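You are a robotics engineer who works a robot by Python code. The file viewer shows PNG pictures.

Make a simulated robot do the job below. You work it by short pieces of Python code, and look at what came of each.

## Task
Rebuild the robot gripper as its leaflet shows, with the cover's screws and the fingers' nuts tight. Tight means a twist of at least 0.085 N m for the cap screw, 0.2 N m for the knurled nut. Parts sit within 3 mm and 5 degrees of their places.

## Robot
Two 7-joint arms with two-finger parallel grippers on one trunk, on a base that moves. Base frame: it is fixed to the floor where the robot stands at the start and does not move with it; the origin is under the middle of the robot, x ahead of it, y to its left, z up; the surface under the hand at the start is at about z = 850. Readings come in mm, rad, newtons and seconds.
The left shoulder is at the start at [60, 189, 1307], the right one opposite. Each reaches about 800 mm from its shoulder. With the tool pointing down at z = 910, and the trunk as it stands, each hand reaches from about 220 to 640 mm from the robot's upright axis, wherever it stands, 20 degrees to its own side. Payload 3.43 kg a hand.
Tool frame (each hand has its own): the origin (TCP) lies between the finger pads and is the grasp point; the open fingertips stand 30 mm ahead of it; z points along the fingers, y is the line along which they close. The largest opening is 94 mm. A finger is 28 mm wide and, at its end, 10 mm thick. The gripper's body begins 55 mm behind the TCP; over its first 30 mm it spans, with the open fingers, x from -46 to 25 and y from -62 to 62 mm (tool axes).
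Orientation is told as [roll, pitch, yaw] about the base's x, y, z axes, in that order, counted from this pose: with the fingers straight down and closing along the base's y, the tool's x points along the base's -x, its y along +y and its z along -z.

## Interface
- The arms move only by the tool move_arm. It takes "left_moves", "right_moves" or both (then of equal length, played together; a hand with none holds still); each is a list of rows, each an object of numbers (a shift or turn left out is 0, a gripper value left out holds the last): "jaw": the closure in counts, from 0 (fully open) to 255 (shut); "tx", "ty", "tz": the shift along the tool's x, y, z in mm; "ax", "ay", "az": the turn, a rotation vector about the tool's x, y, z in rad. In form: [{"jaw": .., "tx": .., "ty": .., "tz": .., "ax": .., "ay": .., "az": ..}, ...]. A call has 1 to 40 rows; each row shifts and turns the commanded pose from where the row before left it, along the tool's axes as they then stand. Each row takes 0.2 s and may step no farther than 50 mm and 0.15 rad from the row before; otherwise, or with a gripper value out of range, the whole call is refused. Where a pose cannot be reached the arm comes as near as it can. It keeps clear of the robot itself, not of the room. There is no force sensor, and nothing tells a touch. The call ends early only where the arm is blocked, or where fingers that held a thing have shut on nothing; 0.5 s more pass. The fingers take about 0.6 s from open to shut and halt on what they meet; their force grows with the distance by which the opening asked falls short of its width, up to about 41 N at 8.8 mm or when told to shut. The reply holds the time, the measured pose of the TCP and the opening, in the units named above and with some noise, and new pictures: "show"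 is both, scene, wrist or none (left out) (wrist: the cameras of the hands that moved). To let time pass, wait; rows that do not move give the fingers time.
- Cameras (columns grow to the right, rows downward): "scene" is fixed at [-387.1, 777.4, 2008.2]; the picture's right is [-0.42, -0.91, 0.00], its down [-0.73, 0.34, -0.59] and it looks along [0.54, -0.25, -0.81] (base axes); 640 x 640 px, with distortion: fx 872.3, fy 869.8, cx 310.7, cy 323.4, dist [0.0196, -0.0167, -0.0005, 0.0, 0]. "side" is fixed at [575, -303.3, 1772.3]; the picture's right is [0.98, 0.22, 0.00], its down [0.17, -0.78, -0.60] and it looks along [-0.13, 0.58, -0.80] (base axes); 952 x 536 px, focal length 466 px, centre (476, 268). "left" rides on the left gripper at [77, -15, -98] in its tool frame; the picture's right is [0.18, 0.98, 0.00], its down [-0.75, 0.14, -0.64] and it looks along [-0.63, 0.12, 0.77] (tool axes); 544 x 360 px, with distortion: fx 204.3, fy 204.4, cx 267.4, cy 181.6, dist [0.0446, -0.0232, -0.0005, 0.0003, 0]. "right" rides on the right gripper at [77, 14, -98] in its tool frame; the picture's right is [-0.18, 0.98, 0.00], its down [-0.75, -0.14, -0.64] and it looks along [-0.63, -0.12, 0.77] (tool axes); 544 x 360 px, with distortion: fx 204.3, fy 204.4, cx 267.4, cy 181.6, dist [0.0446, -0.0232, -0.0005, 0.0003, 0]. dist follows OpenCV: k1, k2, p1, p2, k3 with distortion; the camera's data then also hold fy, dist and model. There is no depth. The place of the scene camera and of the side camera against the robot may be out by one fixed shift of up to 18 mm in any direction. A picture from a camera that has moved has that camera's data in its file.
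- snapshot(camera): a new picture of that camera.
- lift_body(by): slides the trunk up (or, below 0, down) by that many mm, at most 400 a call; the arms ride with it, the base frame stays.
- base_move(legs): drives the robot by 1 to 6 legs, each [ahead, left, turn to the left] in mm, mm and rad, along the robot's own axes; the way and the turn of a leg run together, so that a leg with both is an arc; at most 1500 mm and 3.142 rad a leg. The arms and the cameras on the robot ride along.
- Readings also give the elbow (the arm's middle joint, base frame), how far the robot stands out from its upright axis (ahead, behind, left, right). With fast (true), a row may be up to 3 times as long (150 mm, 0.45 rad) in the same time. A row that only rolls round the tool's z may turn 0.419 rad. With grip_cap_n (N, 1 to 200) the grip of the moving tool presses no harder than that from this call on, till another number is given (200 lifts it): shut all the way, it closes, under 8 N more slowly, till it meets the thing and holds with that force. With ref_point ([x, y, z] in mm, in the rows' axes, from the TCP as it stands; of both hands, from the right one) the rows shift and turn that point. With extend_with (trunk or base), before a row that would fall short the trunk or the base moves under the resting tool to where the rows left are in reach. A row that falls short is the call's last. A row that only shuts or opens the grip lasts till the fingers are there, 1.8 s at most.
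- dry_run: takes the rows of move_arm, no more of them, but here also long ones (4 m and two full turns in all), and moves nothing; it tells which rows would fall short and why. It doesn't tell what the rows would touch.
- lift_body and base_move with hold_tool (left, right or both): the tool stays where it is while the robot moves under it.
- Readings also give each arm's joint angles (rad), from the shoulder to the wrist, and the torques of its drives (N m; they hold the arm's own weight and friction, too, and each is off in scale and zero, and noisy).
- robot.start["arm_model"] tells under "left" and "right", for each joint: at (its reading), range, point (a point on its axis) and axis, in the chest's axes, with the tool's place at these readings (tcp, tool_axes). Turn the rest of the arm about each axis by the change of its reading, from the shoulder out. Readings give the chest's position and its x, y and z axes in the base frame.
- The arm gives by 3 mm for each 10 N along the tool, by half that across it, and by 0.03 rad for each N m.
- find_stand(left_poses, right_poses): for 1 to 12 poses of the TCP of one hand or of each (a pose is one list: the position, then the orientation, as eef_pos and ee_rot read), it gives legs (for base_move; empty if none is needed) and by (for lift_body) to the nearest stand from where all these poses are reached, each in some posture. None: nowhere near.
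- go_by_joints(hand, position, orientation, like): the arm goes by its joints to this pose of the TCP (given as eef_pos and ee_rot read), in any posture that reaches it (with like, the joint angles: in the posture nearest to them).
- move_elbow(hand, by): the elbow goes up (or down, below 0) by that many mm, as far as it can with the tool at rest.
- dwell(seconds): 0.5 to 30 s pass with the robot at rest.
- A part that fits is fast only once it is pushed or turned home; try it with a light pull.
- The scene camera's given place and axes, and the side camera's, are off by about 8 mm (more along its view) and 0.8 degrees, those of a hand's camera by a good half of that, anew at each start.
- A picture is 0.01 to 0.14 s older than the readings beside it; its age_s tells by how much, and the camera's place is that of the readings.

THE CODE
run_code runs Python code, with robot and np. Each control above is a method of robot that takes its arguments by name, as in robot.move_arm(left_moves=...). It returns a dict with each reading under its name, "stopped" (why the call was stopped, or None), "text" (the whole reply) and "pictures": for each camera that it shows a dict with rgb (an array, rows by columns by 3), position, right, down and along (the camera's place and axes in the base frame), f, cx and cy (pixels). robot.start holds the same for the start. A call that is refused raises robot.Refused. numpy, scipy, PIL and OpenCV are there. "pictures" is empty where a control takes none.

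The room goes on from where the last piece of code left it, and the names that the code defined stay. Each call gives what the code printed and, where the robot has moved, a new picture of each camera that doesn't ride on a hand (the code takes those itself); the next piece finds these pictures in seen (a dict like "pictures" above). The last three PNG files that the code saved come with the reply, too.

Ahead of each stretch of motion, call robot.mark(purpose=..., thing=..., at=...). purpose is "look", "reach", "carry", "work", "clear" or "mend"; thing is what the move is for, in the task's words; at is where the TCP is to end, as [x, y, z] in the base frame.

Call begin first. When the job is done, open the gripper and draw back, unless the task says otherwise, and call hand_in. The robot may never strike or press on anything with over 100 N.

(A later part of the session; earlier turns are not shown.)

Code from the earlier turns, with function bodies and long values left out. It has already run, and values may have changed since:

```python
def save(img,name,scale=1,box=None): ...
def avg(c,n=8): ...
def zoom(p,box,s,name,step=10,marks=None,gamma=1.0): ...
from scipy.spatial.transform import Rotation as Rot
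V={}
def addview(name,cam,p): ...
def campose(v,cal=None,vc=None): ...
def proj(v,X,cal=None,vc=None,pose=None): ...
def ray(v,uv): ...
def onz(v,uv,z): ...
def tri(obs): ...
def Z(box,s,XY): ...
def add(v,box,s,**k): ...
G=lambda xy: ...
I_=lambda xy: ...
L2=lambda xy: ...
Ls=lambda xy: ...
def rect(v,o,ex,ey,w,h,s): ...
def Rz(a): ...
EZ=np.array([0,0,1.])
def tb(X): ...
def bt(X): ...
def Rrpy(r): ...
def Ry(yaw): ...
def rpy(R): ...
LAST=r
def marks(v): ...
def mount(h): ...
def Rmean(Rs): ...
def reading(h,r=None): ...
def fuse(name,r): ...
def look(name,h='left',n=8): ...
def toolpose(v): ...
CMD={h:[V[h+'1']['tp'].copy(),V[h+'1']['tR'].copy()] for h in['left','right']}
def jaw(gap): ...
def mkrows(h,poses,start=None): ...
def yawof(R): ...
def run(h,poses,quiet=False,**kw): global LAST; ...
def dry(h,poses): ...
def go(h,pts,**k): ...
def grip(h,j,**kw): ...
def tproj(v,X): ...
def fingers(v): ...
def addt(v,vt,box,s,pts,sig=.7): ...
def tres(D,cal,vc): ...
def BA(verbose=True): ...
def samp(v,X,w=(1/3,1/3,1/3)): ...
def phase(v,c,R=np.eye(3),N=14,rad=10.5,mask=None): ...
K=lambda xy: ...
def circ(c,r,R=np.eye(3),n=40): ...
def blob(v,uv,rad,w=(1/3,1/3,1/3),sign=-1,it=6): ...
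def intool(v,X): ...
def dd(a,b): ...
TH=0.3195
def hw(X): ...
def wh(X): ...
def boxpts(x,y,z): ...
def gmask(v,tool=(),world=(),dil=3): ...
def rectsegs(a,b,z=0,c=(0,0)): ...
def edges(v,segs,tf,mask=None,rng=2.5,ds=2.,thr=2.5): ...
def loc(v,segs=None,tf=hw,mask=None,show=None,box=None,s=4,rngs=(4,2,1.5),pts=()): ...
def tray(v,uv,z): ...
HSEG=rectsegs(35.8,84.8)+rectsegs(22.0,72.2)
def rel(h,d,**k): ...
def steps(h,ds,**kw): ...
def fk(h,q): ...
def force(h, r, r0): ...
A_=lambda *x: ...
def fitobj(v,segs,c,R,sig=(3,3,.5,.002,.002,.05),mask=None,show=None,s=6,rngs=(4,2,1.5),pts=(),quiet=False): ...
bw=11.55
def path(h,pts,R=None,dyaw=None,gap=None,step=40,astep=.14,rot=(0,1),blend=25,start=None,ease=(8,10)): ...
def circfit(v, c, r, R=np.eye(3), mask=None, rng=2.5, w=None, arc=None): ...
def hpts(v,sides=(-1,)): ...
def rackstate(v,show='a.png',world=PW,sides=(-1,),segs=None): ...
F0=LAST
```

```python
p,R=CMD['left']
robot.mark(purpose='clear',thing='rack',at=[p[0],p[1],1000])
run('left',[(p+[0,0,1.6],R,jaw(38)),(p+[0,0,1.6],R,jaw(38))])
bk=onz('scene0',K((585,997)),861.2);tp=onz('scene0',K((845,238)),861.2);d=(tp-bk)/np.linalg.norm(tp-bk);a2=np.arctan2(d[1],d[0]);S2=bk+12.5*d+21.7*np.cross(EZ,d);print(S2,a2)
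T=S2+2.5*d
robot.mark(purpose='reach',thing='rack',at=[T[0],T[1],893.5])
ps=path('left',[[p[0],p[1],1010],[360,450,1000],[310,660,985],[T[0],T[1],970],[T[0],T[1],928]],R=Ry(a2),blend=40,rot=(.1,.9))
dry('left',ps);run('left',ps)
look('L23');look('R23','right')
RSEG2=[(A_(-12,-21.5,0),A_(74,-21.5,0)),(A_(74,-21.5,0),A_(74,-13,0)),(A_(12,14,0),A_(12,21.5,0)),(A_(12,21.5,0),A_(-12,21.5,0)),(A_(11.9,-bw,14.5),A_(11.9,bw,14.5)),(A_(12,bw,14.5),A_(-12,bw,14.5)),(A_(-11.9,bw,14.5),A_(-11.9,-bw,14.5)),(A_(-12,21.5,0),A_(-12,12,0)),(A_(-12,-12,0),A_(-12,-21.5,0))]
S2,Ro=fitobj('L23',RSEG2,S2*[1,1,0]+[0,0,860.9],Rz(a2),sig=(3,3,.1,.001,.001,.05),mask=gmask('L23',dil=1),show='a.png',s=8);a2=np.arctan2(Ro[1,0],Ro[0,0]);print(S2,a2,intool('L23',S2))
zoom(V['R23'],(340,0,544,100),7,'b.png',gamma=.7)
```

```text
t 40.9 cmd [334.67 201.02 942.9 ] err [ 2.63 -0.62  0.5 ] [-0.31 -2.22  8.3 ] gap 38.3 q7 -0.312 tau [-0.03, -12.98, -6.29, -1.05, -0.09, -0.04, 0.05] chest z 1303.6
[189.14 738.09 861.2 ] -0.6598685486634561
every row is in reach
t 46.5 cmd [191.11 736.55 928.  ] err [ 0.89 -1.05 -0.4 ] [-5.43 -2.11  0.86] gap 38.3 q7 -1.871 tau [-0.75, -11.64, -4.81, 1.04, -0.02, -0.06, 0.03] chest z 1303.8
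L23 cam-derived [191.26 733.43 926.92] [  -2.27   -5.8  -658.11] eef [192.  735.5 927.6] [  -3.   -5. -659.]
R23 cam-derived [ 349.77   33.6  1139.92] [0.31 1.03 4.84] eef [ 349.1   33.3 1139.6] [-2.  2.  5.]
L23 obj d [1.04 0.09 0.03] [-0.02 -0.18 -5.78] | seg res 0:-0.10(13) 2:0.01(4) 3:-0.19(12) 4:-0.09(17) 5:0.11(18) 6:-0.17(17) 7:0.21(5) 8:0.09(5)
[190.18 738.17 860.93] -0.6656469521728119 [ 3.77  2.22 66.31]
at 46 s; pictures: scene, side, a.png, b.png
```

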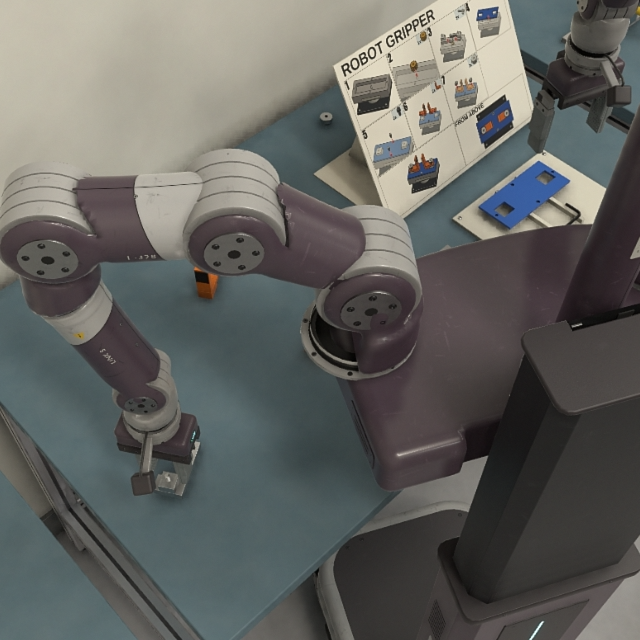

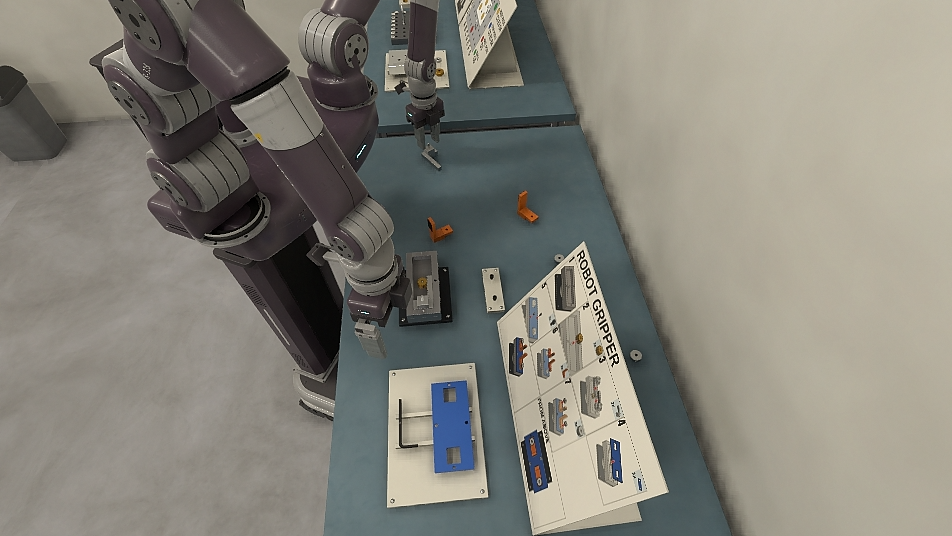

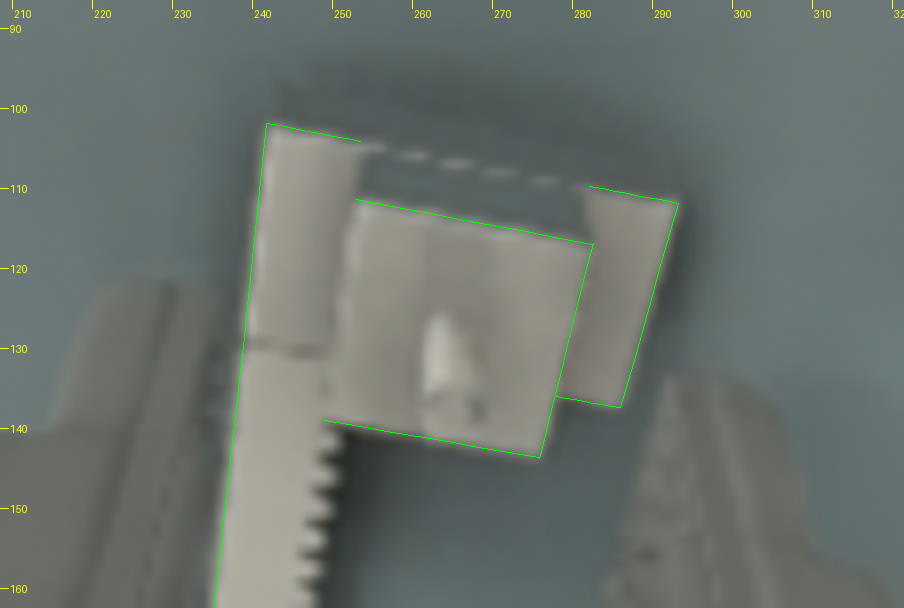

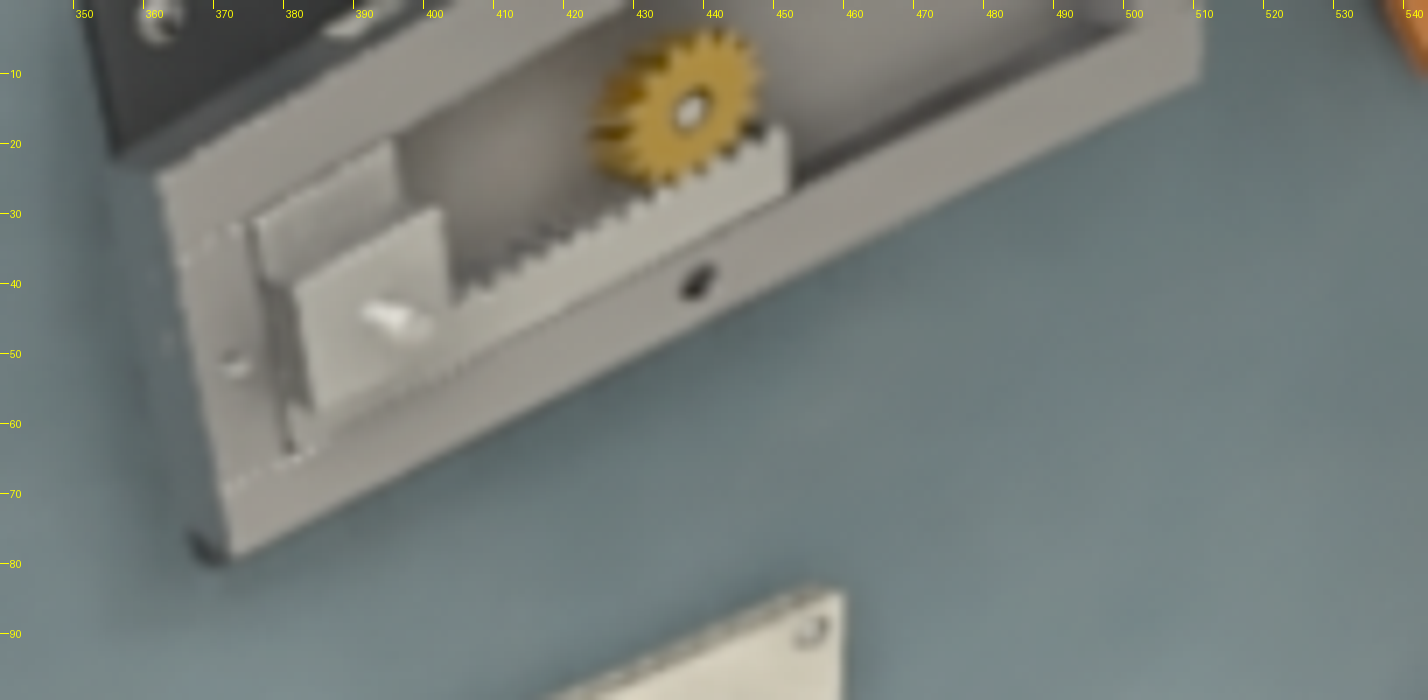

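```python
p,R=CMD['left'];x=intool('L23',S2);q=p+R@(x-[2.7,0,32.8])
go('left',[q+[0,0,15],q],R=Ry(a2),step=18)
grip('left',255);F0=LAST
look('L24');c,Ro=fitobj('L24',RSEG2,S2,Rz(a2),sig=(3,3,.2,.001,.001,.01),mask=gmask('L24',dil=0),show='a.png',s=8)
GR=(intool('L24',c),toolpose('L24')[1].T@Ro);print(GR[0],GR[1]*1000)
zoom(V['L24'],(200,100,330,220),8,'a.png',gamma=.7,marks=[proj('L24',c+np.linspace(a,b,8)@Ro.T) for a,b in RSEG2])
```

```text
t 47.7 cmd [191.63 738.96 894.49] err [-0.33 -0.46 -0.79] [-6.23 -1.49  9.64] gap 38.3 q7 -1.873 tau [-0.25, -10.61, -4.45, 0.66, -0.04, -0.12, -0.03] chest z 1303.9
t 48.3 cmd [191.63 738.96 894.49] err [-0.03 -0.76 -0.69] [-4.65 -2.72  9.64] gap 23.6 q7 -1.874 tau [-0.12, -11.91, -4.47, 0.74, -0.02, -0.03, -0.01] chest z 1303.8
L24 cam-derived [192.6  735.1  894.45] [  -3.83   -6.57 -656.14] eef [191.6 738.2 893.8] [  -2.   -5. -656.]
L24 obj d [-0.67  0.53  0.15] [-0.09 -0.07  6.57] | seg res 4:-0.56(9) 6:-0.12(14) 7:-0.19(4) 8:-0.11(5)
[ 3.49  0.14 33.03] [[-999.98   -3.     -5.68]
 [  -2.98  999.99   -2.88]
 [   5.69   -2.87 -999.98]]
at 48 s; pictures: scene, side, a.png
```

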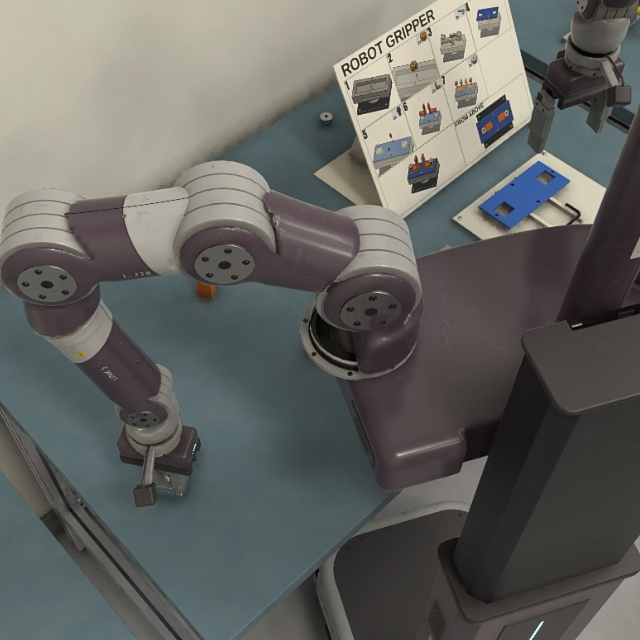

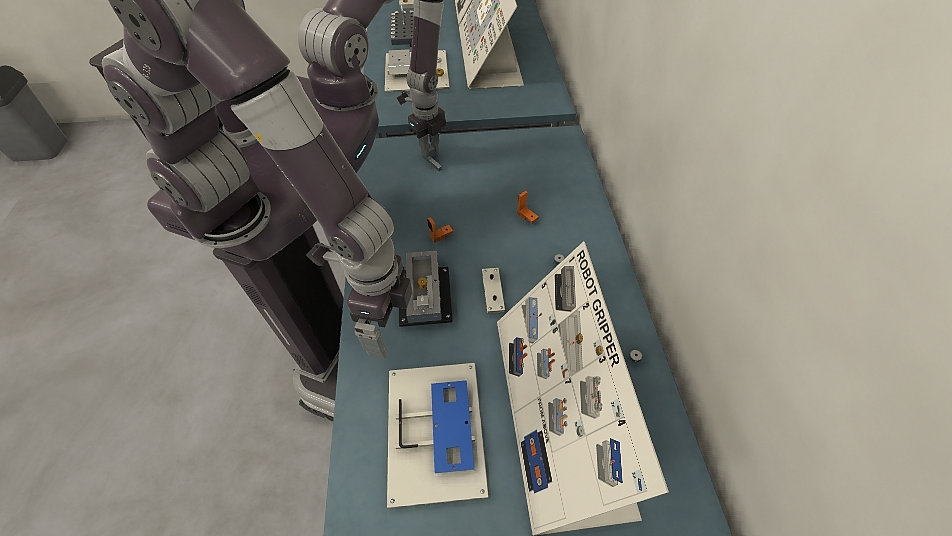

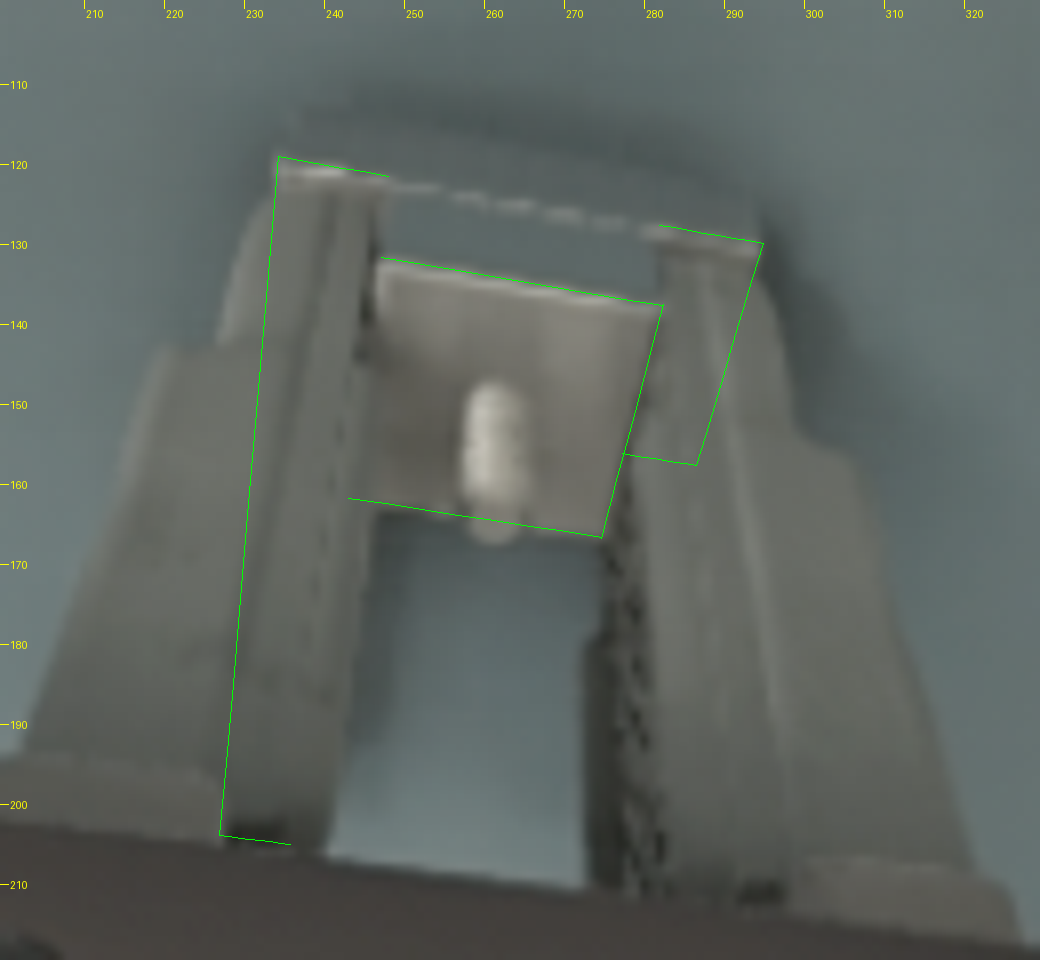

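```python
T=hw([-.6,55.5+1.2,0])
robot.mark(purpose='carry',thing='rack',at=[T[0],T[1],943])
p=CMD['left'][0]
go('left',[[p[0],p[1],985],[310,660,1000],[345,470,1000],[T[0],T[1],995],[T[0],T[1],961]],R=Ry(TH-np.pi/2+.003),blend=45,rot=(.1,.9),step=30,ease=(4,6));F0=LAST
look('L25');look('R25','right')
GR=(GR[0]*[1,0,1],Rot.from_rotvec([0,0,.003]).as_matrix()@GR[1])
RT=[boxpts((-10,17),(-22,22),(18,45)),boxpts((-72,-8),(-22,-8),(32,45))]
R1W=[hw(boxpts((-12,12),(-72,-46),(0,14))),hw(boxpts((-3,3),(-62,-56),(0,30)))]
def rackstate2(v,show='a.png',segs=None):
    p,R=loc(v,segs=segs,mask=gmask(v,RT,R1W,dil=2))
    c,Ro=p+R@GR[0],R@GR[1]
    print('stud',wh(c),'arm tip back corner',wh(c+Ro@[74,-21.5,0]),'block corners',wh(c+Ro@[-12,-21.5,-11]),wh(c+Ro@[-12,21.5,-11]))
    zoom(V[v],(190,70,350,220),7,show,gamma=.7,marks=[proj(v,hw(np.linspace(a,b,8))) for a,b in HSEG[:4]]+[proj(v,c+np.linspace(a,b,8)@Ro.T) for a,b in RSEG2[4:5]])
rackstate2('L25')
zoom(V['R25'],(340,0,544,100),7,'b.png',gamma=.7)
```

```text
t 54.7 cmd [300.42 307.24 961.  ] err [ 0.48 -1.14 -0.7 ] [ 2.53 -1.26  5.29] gap 23.6 q7 -0.48 tau [-0.36, -11.44, -5.26, 0.38, 0.06, -0.15, -0.02] chest z 1303.6
L25 cam-derived [299.79 304.4  960.85] [    3.12     3.87 -1243.84] eef [300.9 306.1 960.3] [    2.     2. -1243.]
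R25 cam-derived [ 349.52   30.43 1140.01] [1.19 2.28 2.78] eef [ 350.9   29.5 1139.2] [-0.  2.  5.]
L25 vc [0.81 0.02 0.46] [-0.18  0.11  0.66] | seg res 0:0.06(17) 1:-0.07(35) 2:0.03(16) 5:0.12(10)
  true-cmd [ 0.81 -1.87 -0.75] [ 3.69 -2.02  4.44] tcp in housing [-0.42 54.67 48.95] yaw rel -1.5633556238720625
stud [-0.34 58.26 15.93] arm tip back corner [-21.73 -15.77  15.17] block corners [-21.79  70.32   4.91] [21.21 70.38  5.16]
at 55 s; pictures: scene, side, a.png, b.png
```

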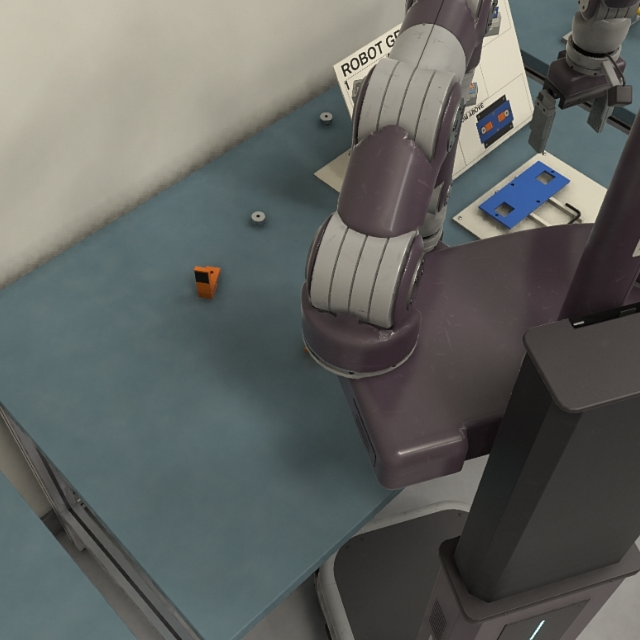

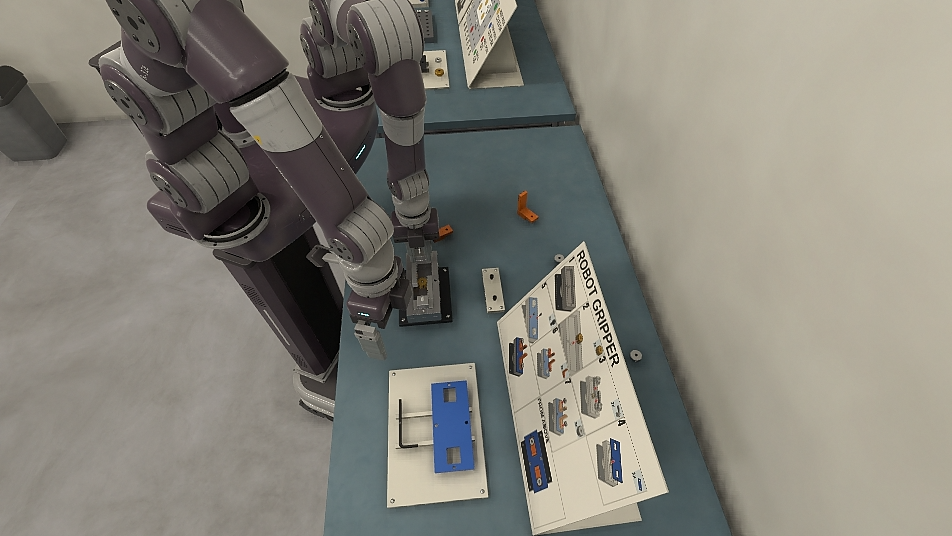

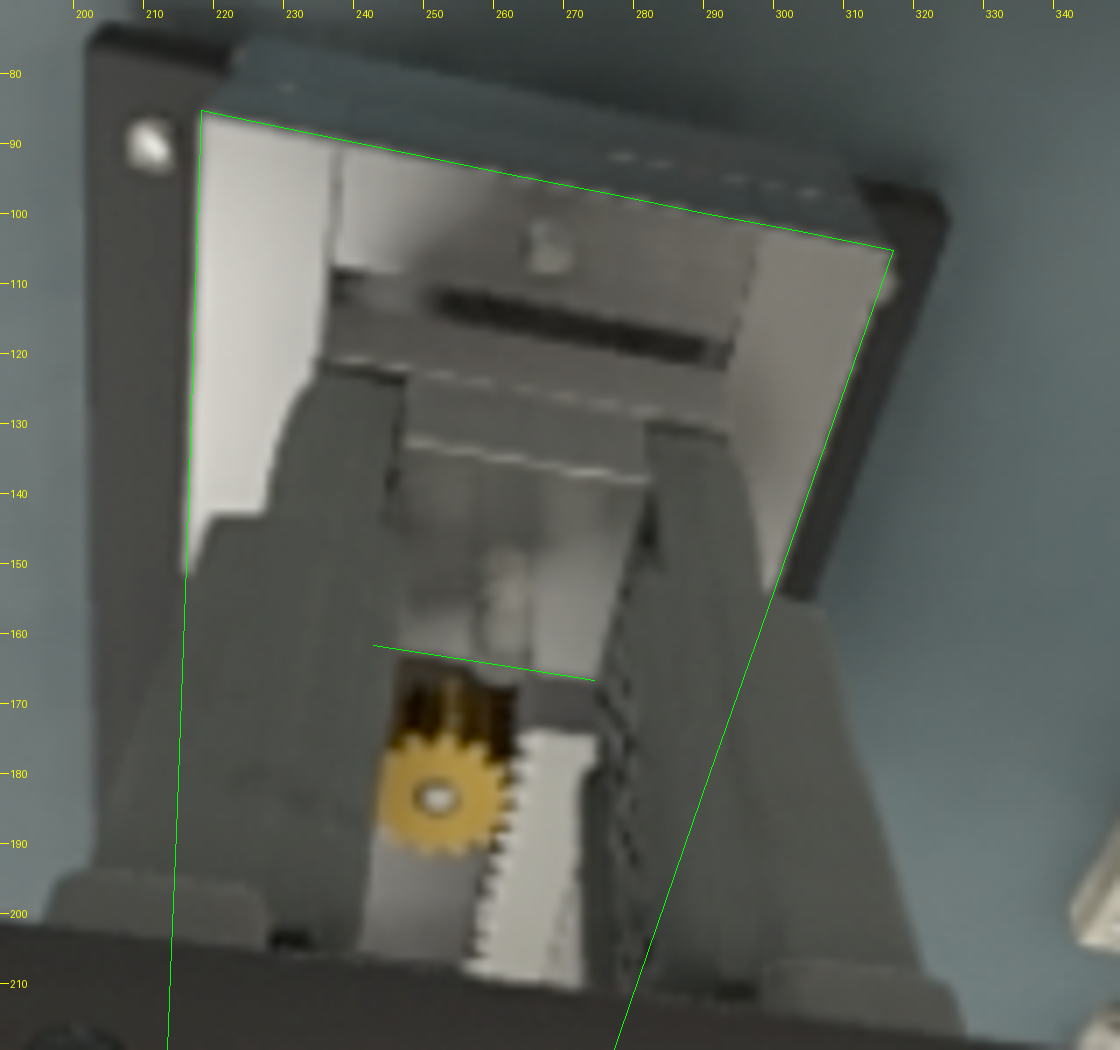

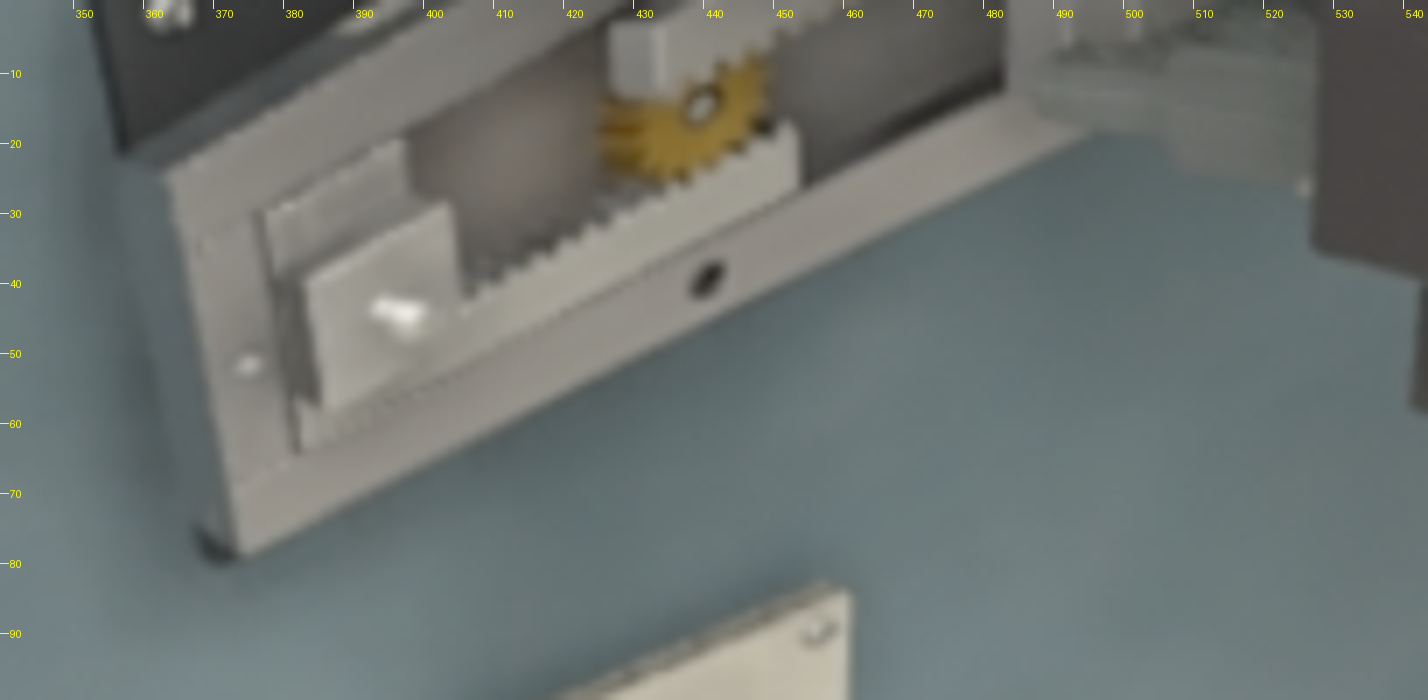

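```python
steps('left',[[.3,.7,-2,.002],[0,0,-2]]);print(force('left',LAST,F0))
look('L26');rackstate2('L26')
```

```text
t 55.6 cmd [300.49 308.   957.  ] err [ 0.91 -0.4  -1.5 ] [-8.21 -3.82  1.3 ] gap 23.6 q7 -0.447 tau [0.35, -11.04, -4.57, 0.36, 0.08, 0.04, 0.06] chest z 1303.6
[-1.86 -1.46  1.94]
L26 cam-derived [300.7  306.51 955.72] [   -0.55    -8.1  -1245.76] eef [301.4 307.6 955.5] [    1.    -9. -1245.]
L26 vc [ 0.03  0.6  -0.08] [-0.34 -0.25  1.06] | seg res 0:-0.02(16) 1:-0.02(35) 2:-0.11(16)
  true-cmd [ 0.78 -1.33 -0.92] [-8.09 -3.54 -0.05] tcp in housing [ 0.02 55.9  44.78] yaw rel -1.5658479152500187
stud [ 0.03 59.1  11.72] arm tip back corner [-21.55 -14.88  11.87] block corners [-21.42  71.09   0.61] [21.58 71.04  0.77]
at 56 s; pictures: scene, side, a.png
```

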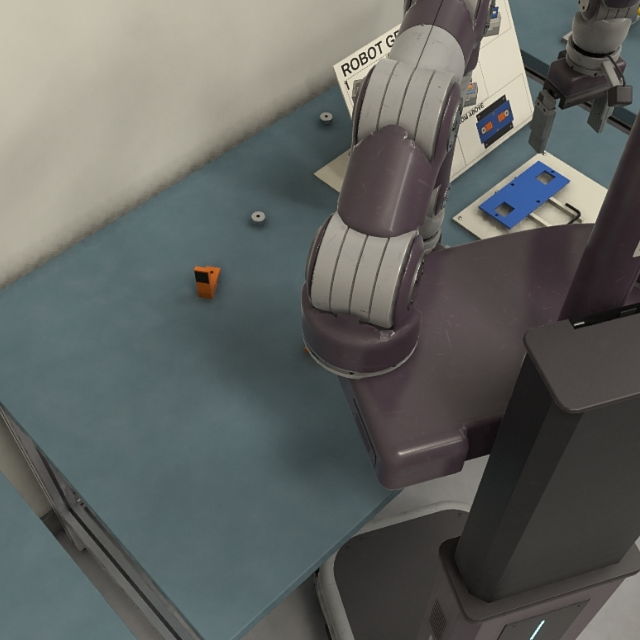

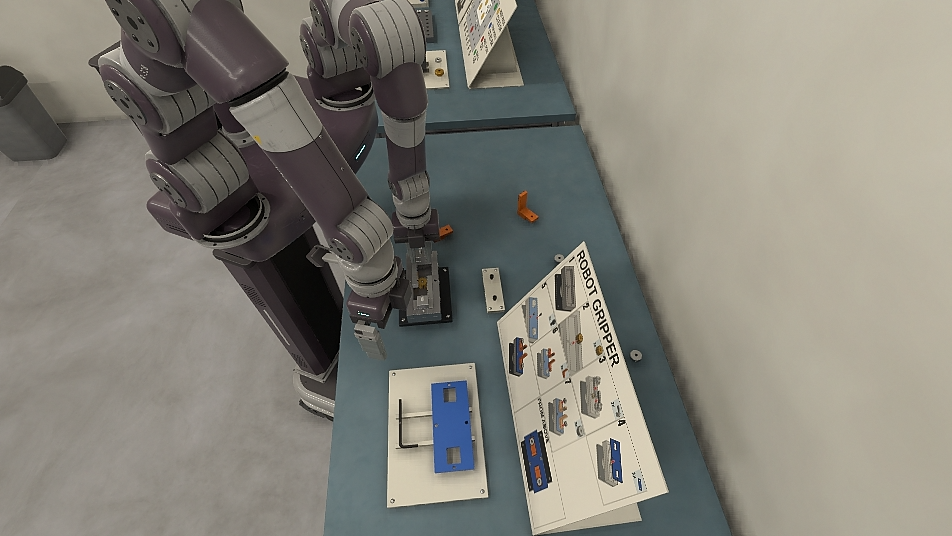

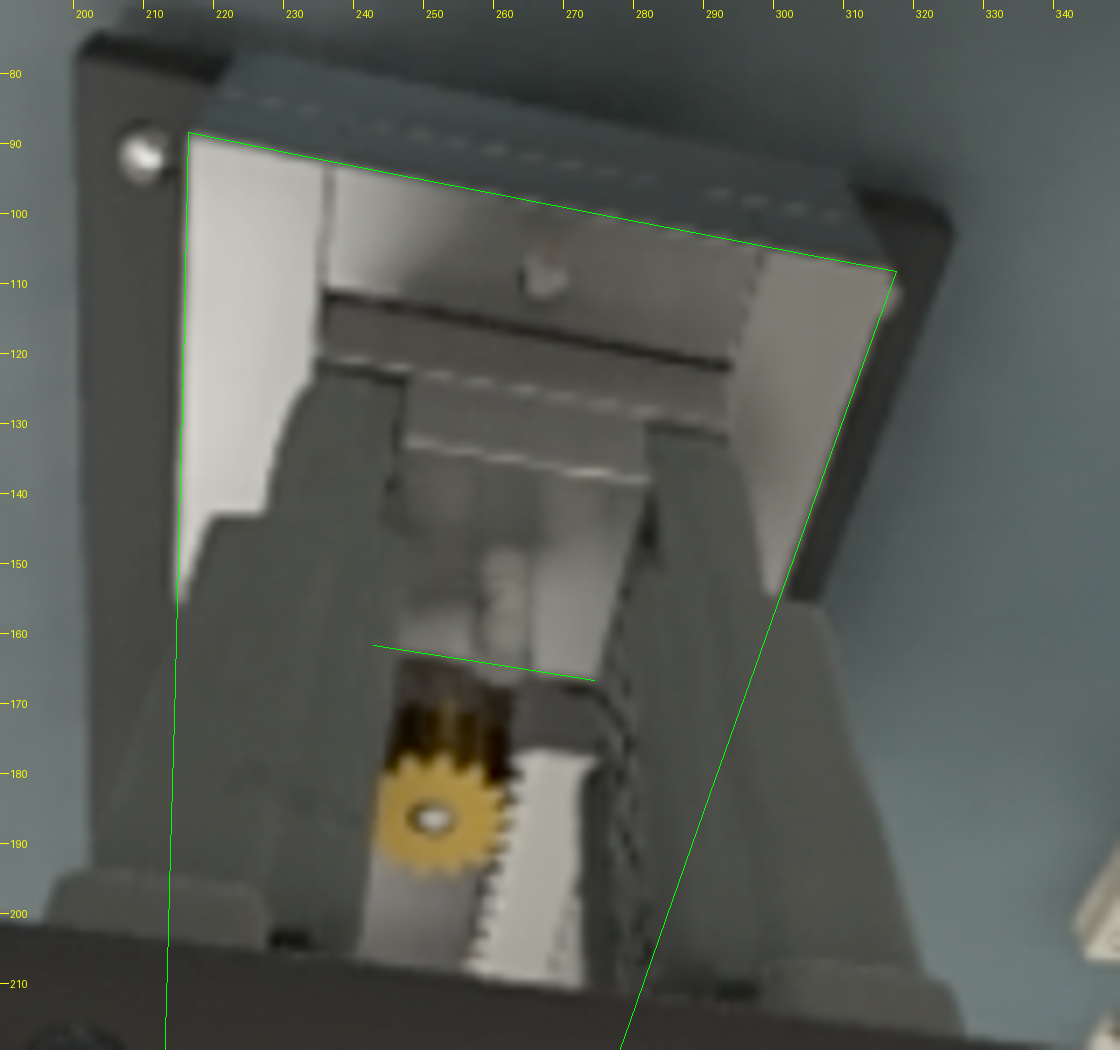

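```python
F0=LAST
steps('left',[[0,0,-2,.002],[0,0,-2]]);f=force('left',LAST,F0);print(f)
look('L27',n=4);rackstate2('L27')
if f[2]<4 and wh(toolpose('L27')[0])[2]<42:
    z=wh(toolpose('L27')[0])[2]-30.2
    steps('left',[[0,0,-z*.4],[0,0,-z*.35],[0,0,-z*.25]]);print(force('left',LAST,F0))
    look('L28');rackstate2('L28');look('R28','right');zoom(V['R28'],(340,0,544,100),7,'b.png',gamma=.7)
```

```text
t 56.2 cmd [300.49 308.   953.  ] err [ 1.11 -0.8   2.8 ] [-16.12  -2.27  -2.73] gap 23.6 q7 -0.422 tau [-0.36, -9.13, -4.24, -0.19, 0.17, -0.08, 0.07] chest z 1302.9
[1.11 1.61 6.79]
L27 cam-derived [302.52 307.1  956.2 ] [   -1.57   -14.43 -1245.43] eef [301.6 307.2 955.8] [   -3.   -16. -1247.]
L27 vc [-0.69 -0.66  0.43] [ 0.15 -0.62  0.73] | seg res 0:0.03(16) 1:0.02(35) 2:0.03(16)
  true-cmd [ 0.78 -1.02  2.24] [-15.02  -2.63  -2.9 ] tcp in housing [ 0.13 56.19 43.94] yaw rel -1.566679134575116
stud [ 0.04 59.18 10.86] arm tip back corner [-21.6  -14.77  11.54] block corners [-21.43  71.12  -0.27] [21.57 71.04 -0.24]
at 56 s; pictures: scene, side, a.png
```

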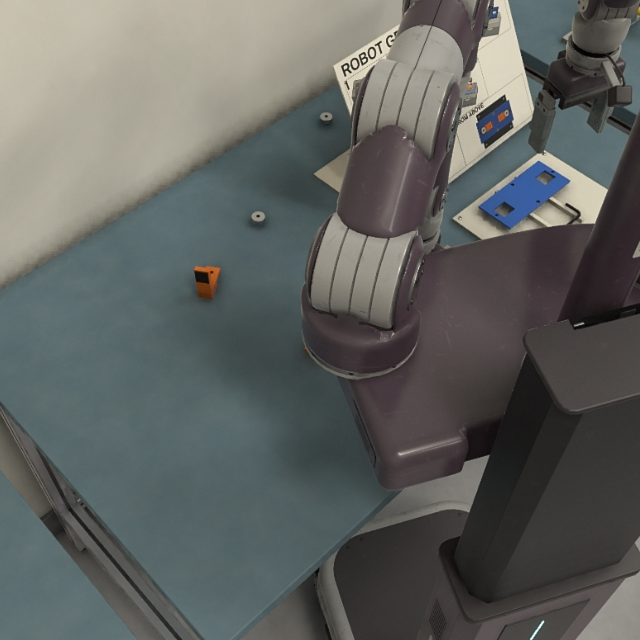

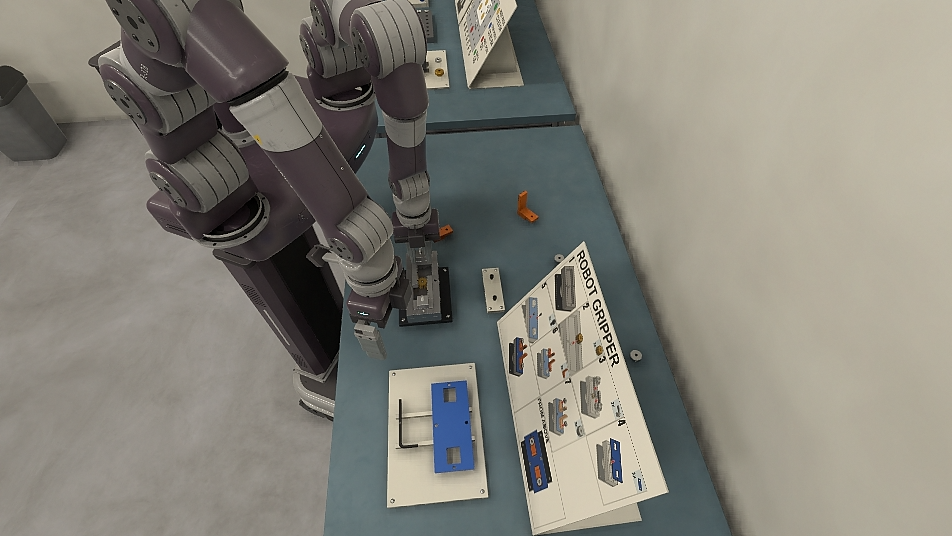

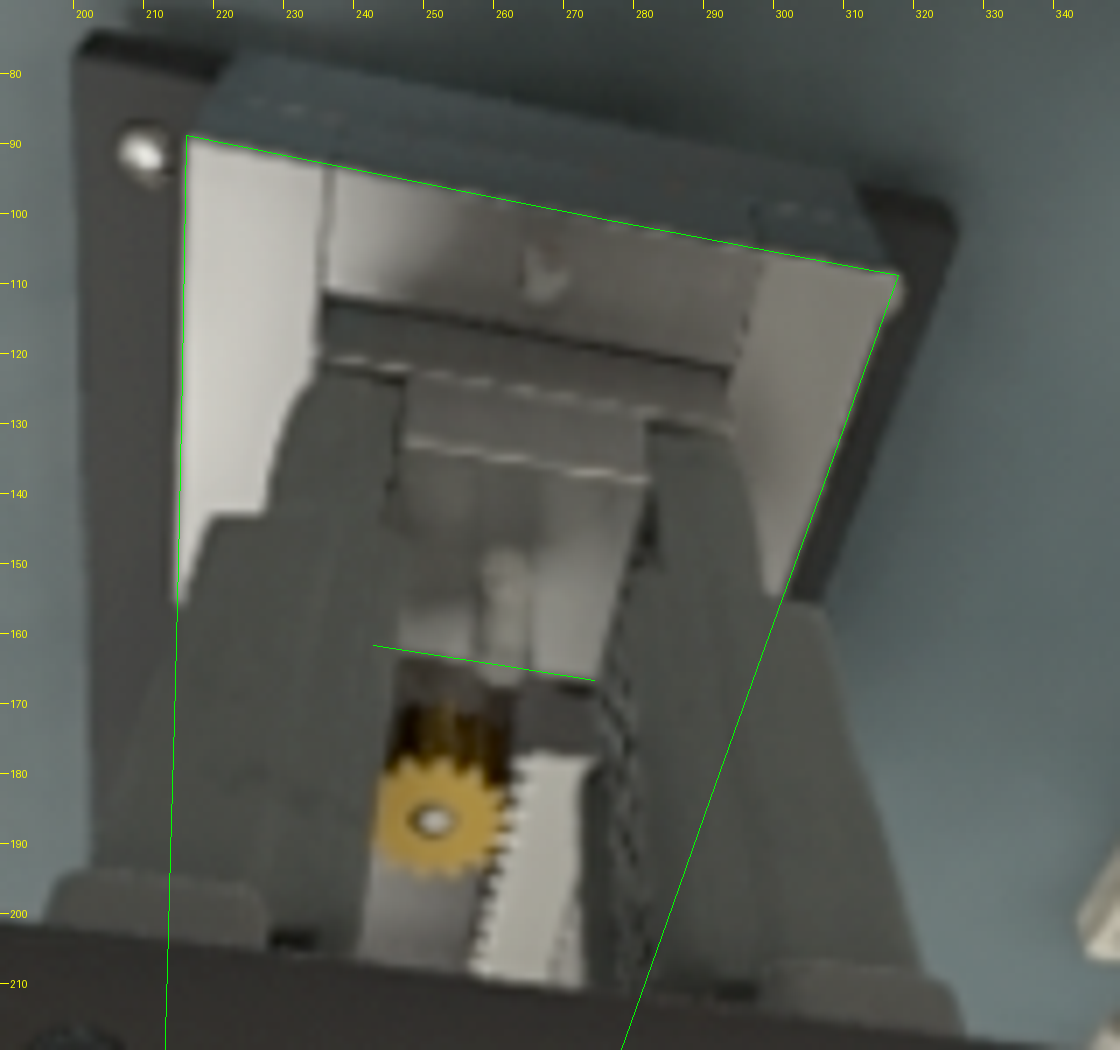

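```python
steps('left',[[0,0,3.3,.002],[0,0,0,.006]]);print(force('left',LAST,F0))
look('L28');rackstate2('L28');look('R28','right');zoom(V['R28'],(400,0,500,50),12,'b.png',gamma=.7)
```

```text
t 56.8 cmd [300.49 308.   956.3 ] err [ 1.31 -1.1   0.4 ] [-5.75  4.36 -0.72] gap 23.3 q7 -0.424 tau [0.58, -10.74, -4.62, -0.23, 0.24, 0.0, 0.0] chest z 1304.2
[-1.57 -0.02  2.03]
L28 cam-derived [301.18 306.49 956.5 ] [   -5.98    -3.69 -1236.66] eef [301.8 306.9 956.7] [   -6.    -4. -1237.]
L28 vc [ 0.25 -0.61  0.7 ] [ 0.08 -0.29  2.92] | seg res 0:0.04(16) 1:0.06(35) 2:0.00(16)
  true-cmd [ 1.18 -1.18 -0.64] [-4.71  3.   -2.97] tcp in housing [ 0.45 55.91 44.36] yaw rel -1.5587550341225787
stud [ 0.26 59.29 11.32] arm tip back corner [-20.79 -14.84  11.19] block corners [-21.33  71.18   0.38] [21.67 71.44  0.32]
R28 cam-derived [ 349.39   28.95 1140.63] [1.19 0.73 4.32] eef [ 350.9   29.  1139. ] [-0.  2.  5.]
at 57 s; pictures: scene, side, a.png, b.png
```

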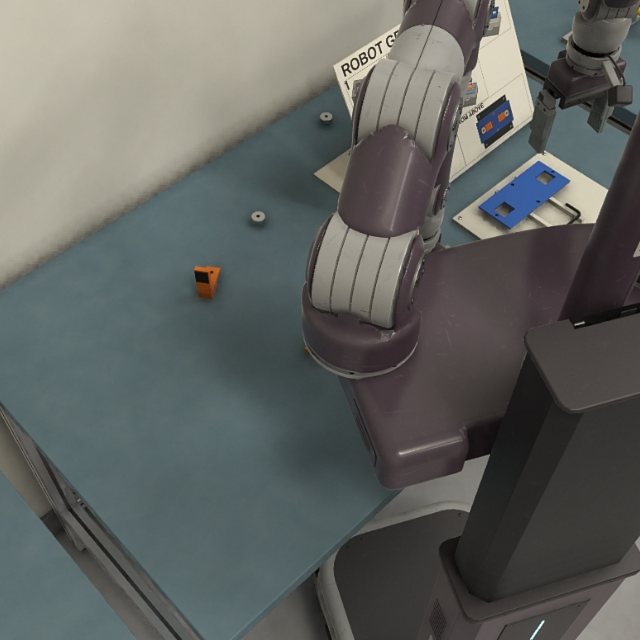

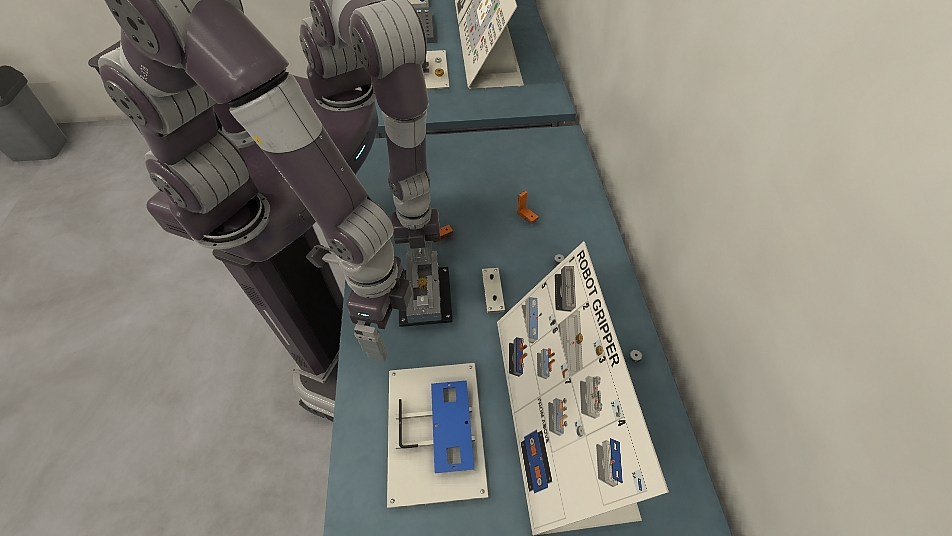

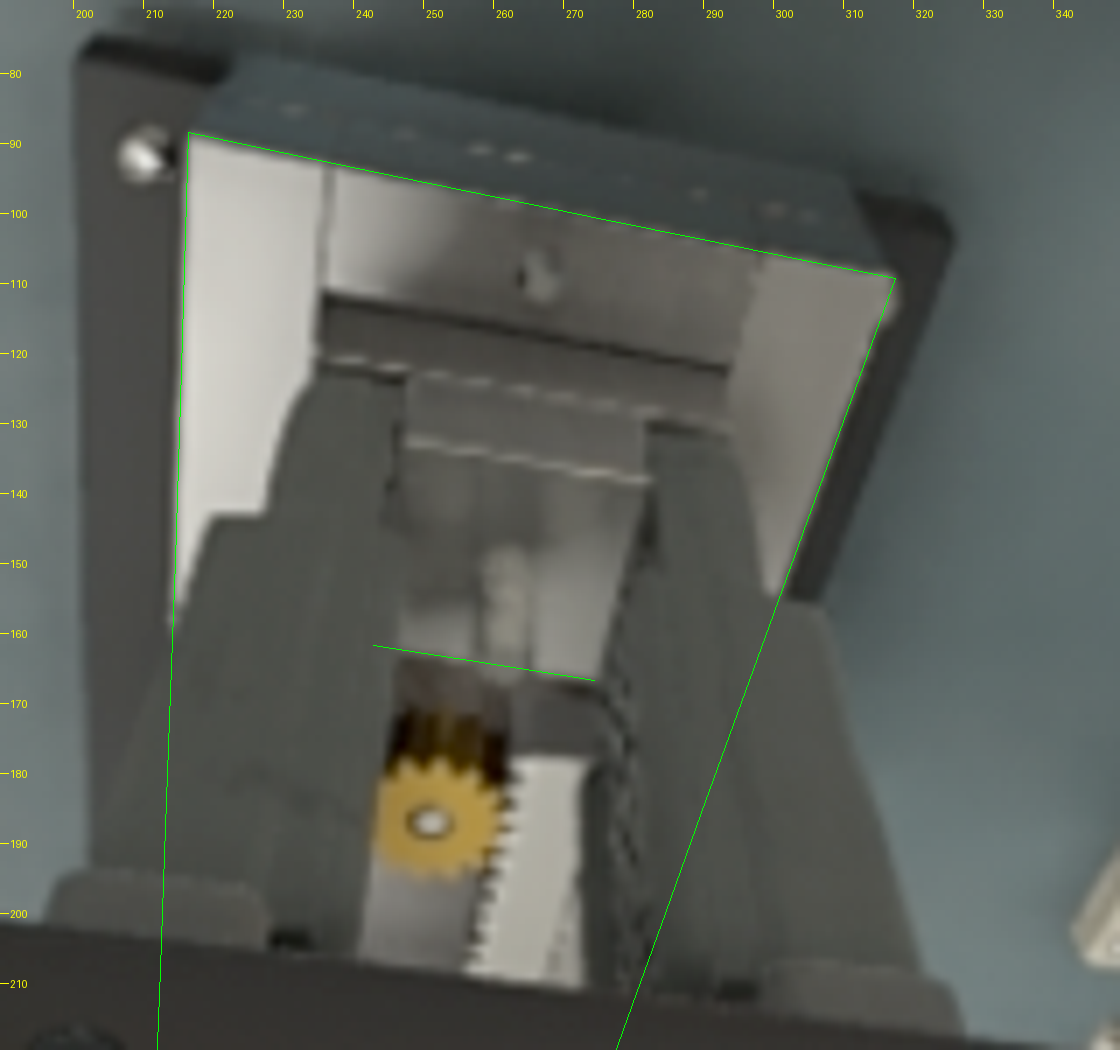

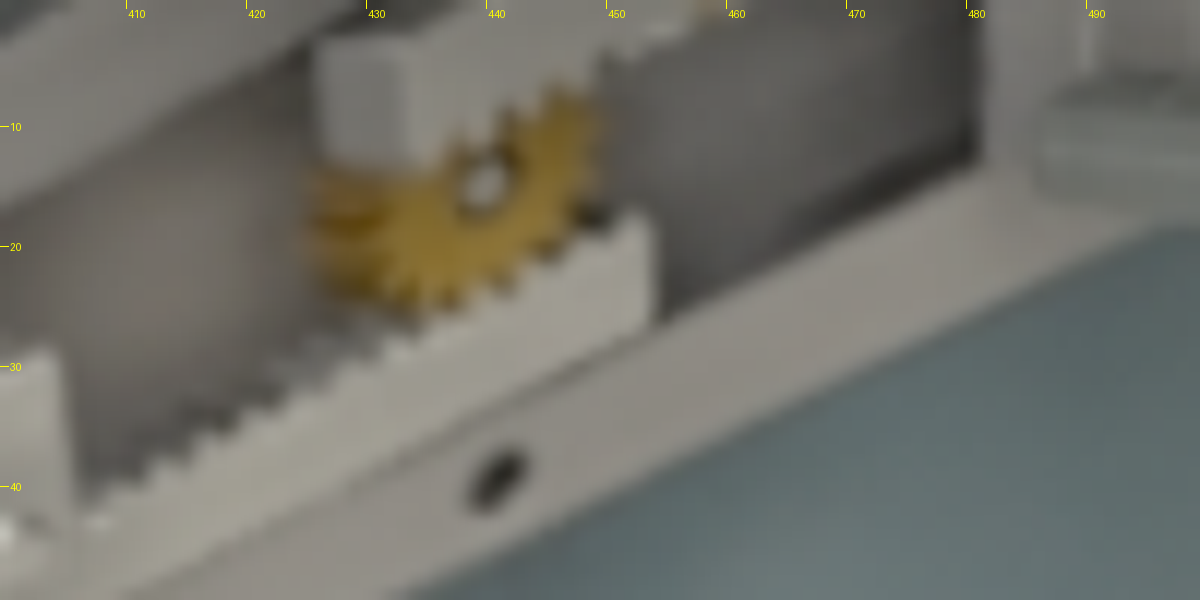

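```python
steps('left',[[0,0,-1.5],[0,0,-2]]);f=force('left',LAST,F0);print(f)
look('L29',n=4);rackstate2('L29')
if f[2]<4 and wh(toolpose('L29')[0])[2]<42:
    z=wh(toolpose('L29')[0])[2]-30.2
    steps('left',[[0,0,-z*.4],[0,0,-z*.35],[0,0,-z*.25]]);print(force('left',LAST,F0))
    look('L30');rackstate2('L30');look('R30','right');zoom(V['R30'],(340,0,544,100),7,'b.png',gamma=.7)
```

```text
t 57.3 cmd [300.49 308.   952.8 ] err [-0.29 -0.3   2.1 ] [-12.98   0.79  -0.73] gap 23.4 q7 -0.403 tau [0.57, -8.95, -4.37, 0.02, 0.67, 0.06, -0.1] chest z 1304.0
[-2.99 -0.87  6.11]
L29 cam-derived [301.05 306.48 955.02] [   -6.29   -14.28 -1237.25] eef [300.2 307.7 954.9] [   -5.   -12. -1237.]
L29 vc [0.66 0.22 0.19] [-0.24 -0.    1.31] | seg res 0:0.01(16) 1:0.02(35) 2:-0.08(15)
  true-cmd [ 0.87 -0.85  2.18] [-14.05   0.17  -1.86] tcp in housing [ 0.25 56.32 43.68] yaw rel -1.5576293813566937
stud [ 0.06 59.37 10.6 ] arm tip back corner [-20.91 -14.78  11.2 ] block corners [-21.55  71.13  -0.45] [21.45 71.44 -0.53]
at 57 s; pictures: scene, side, a.png
```

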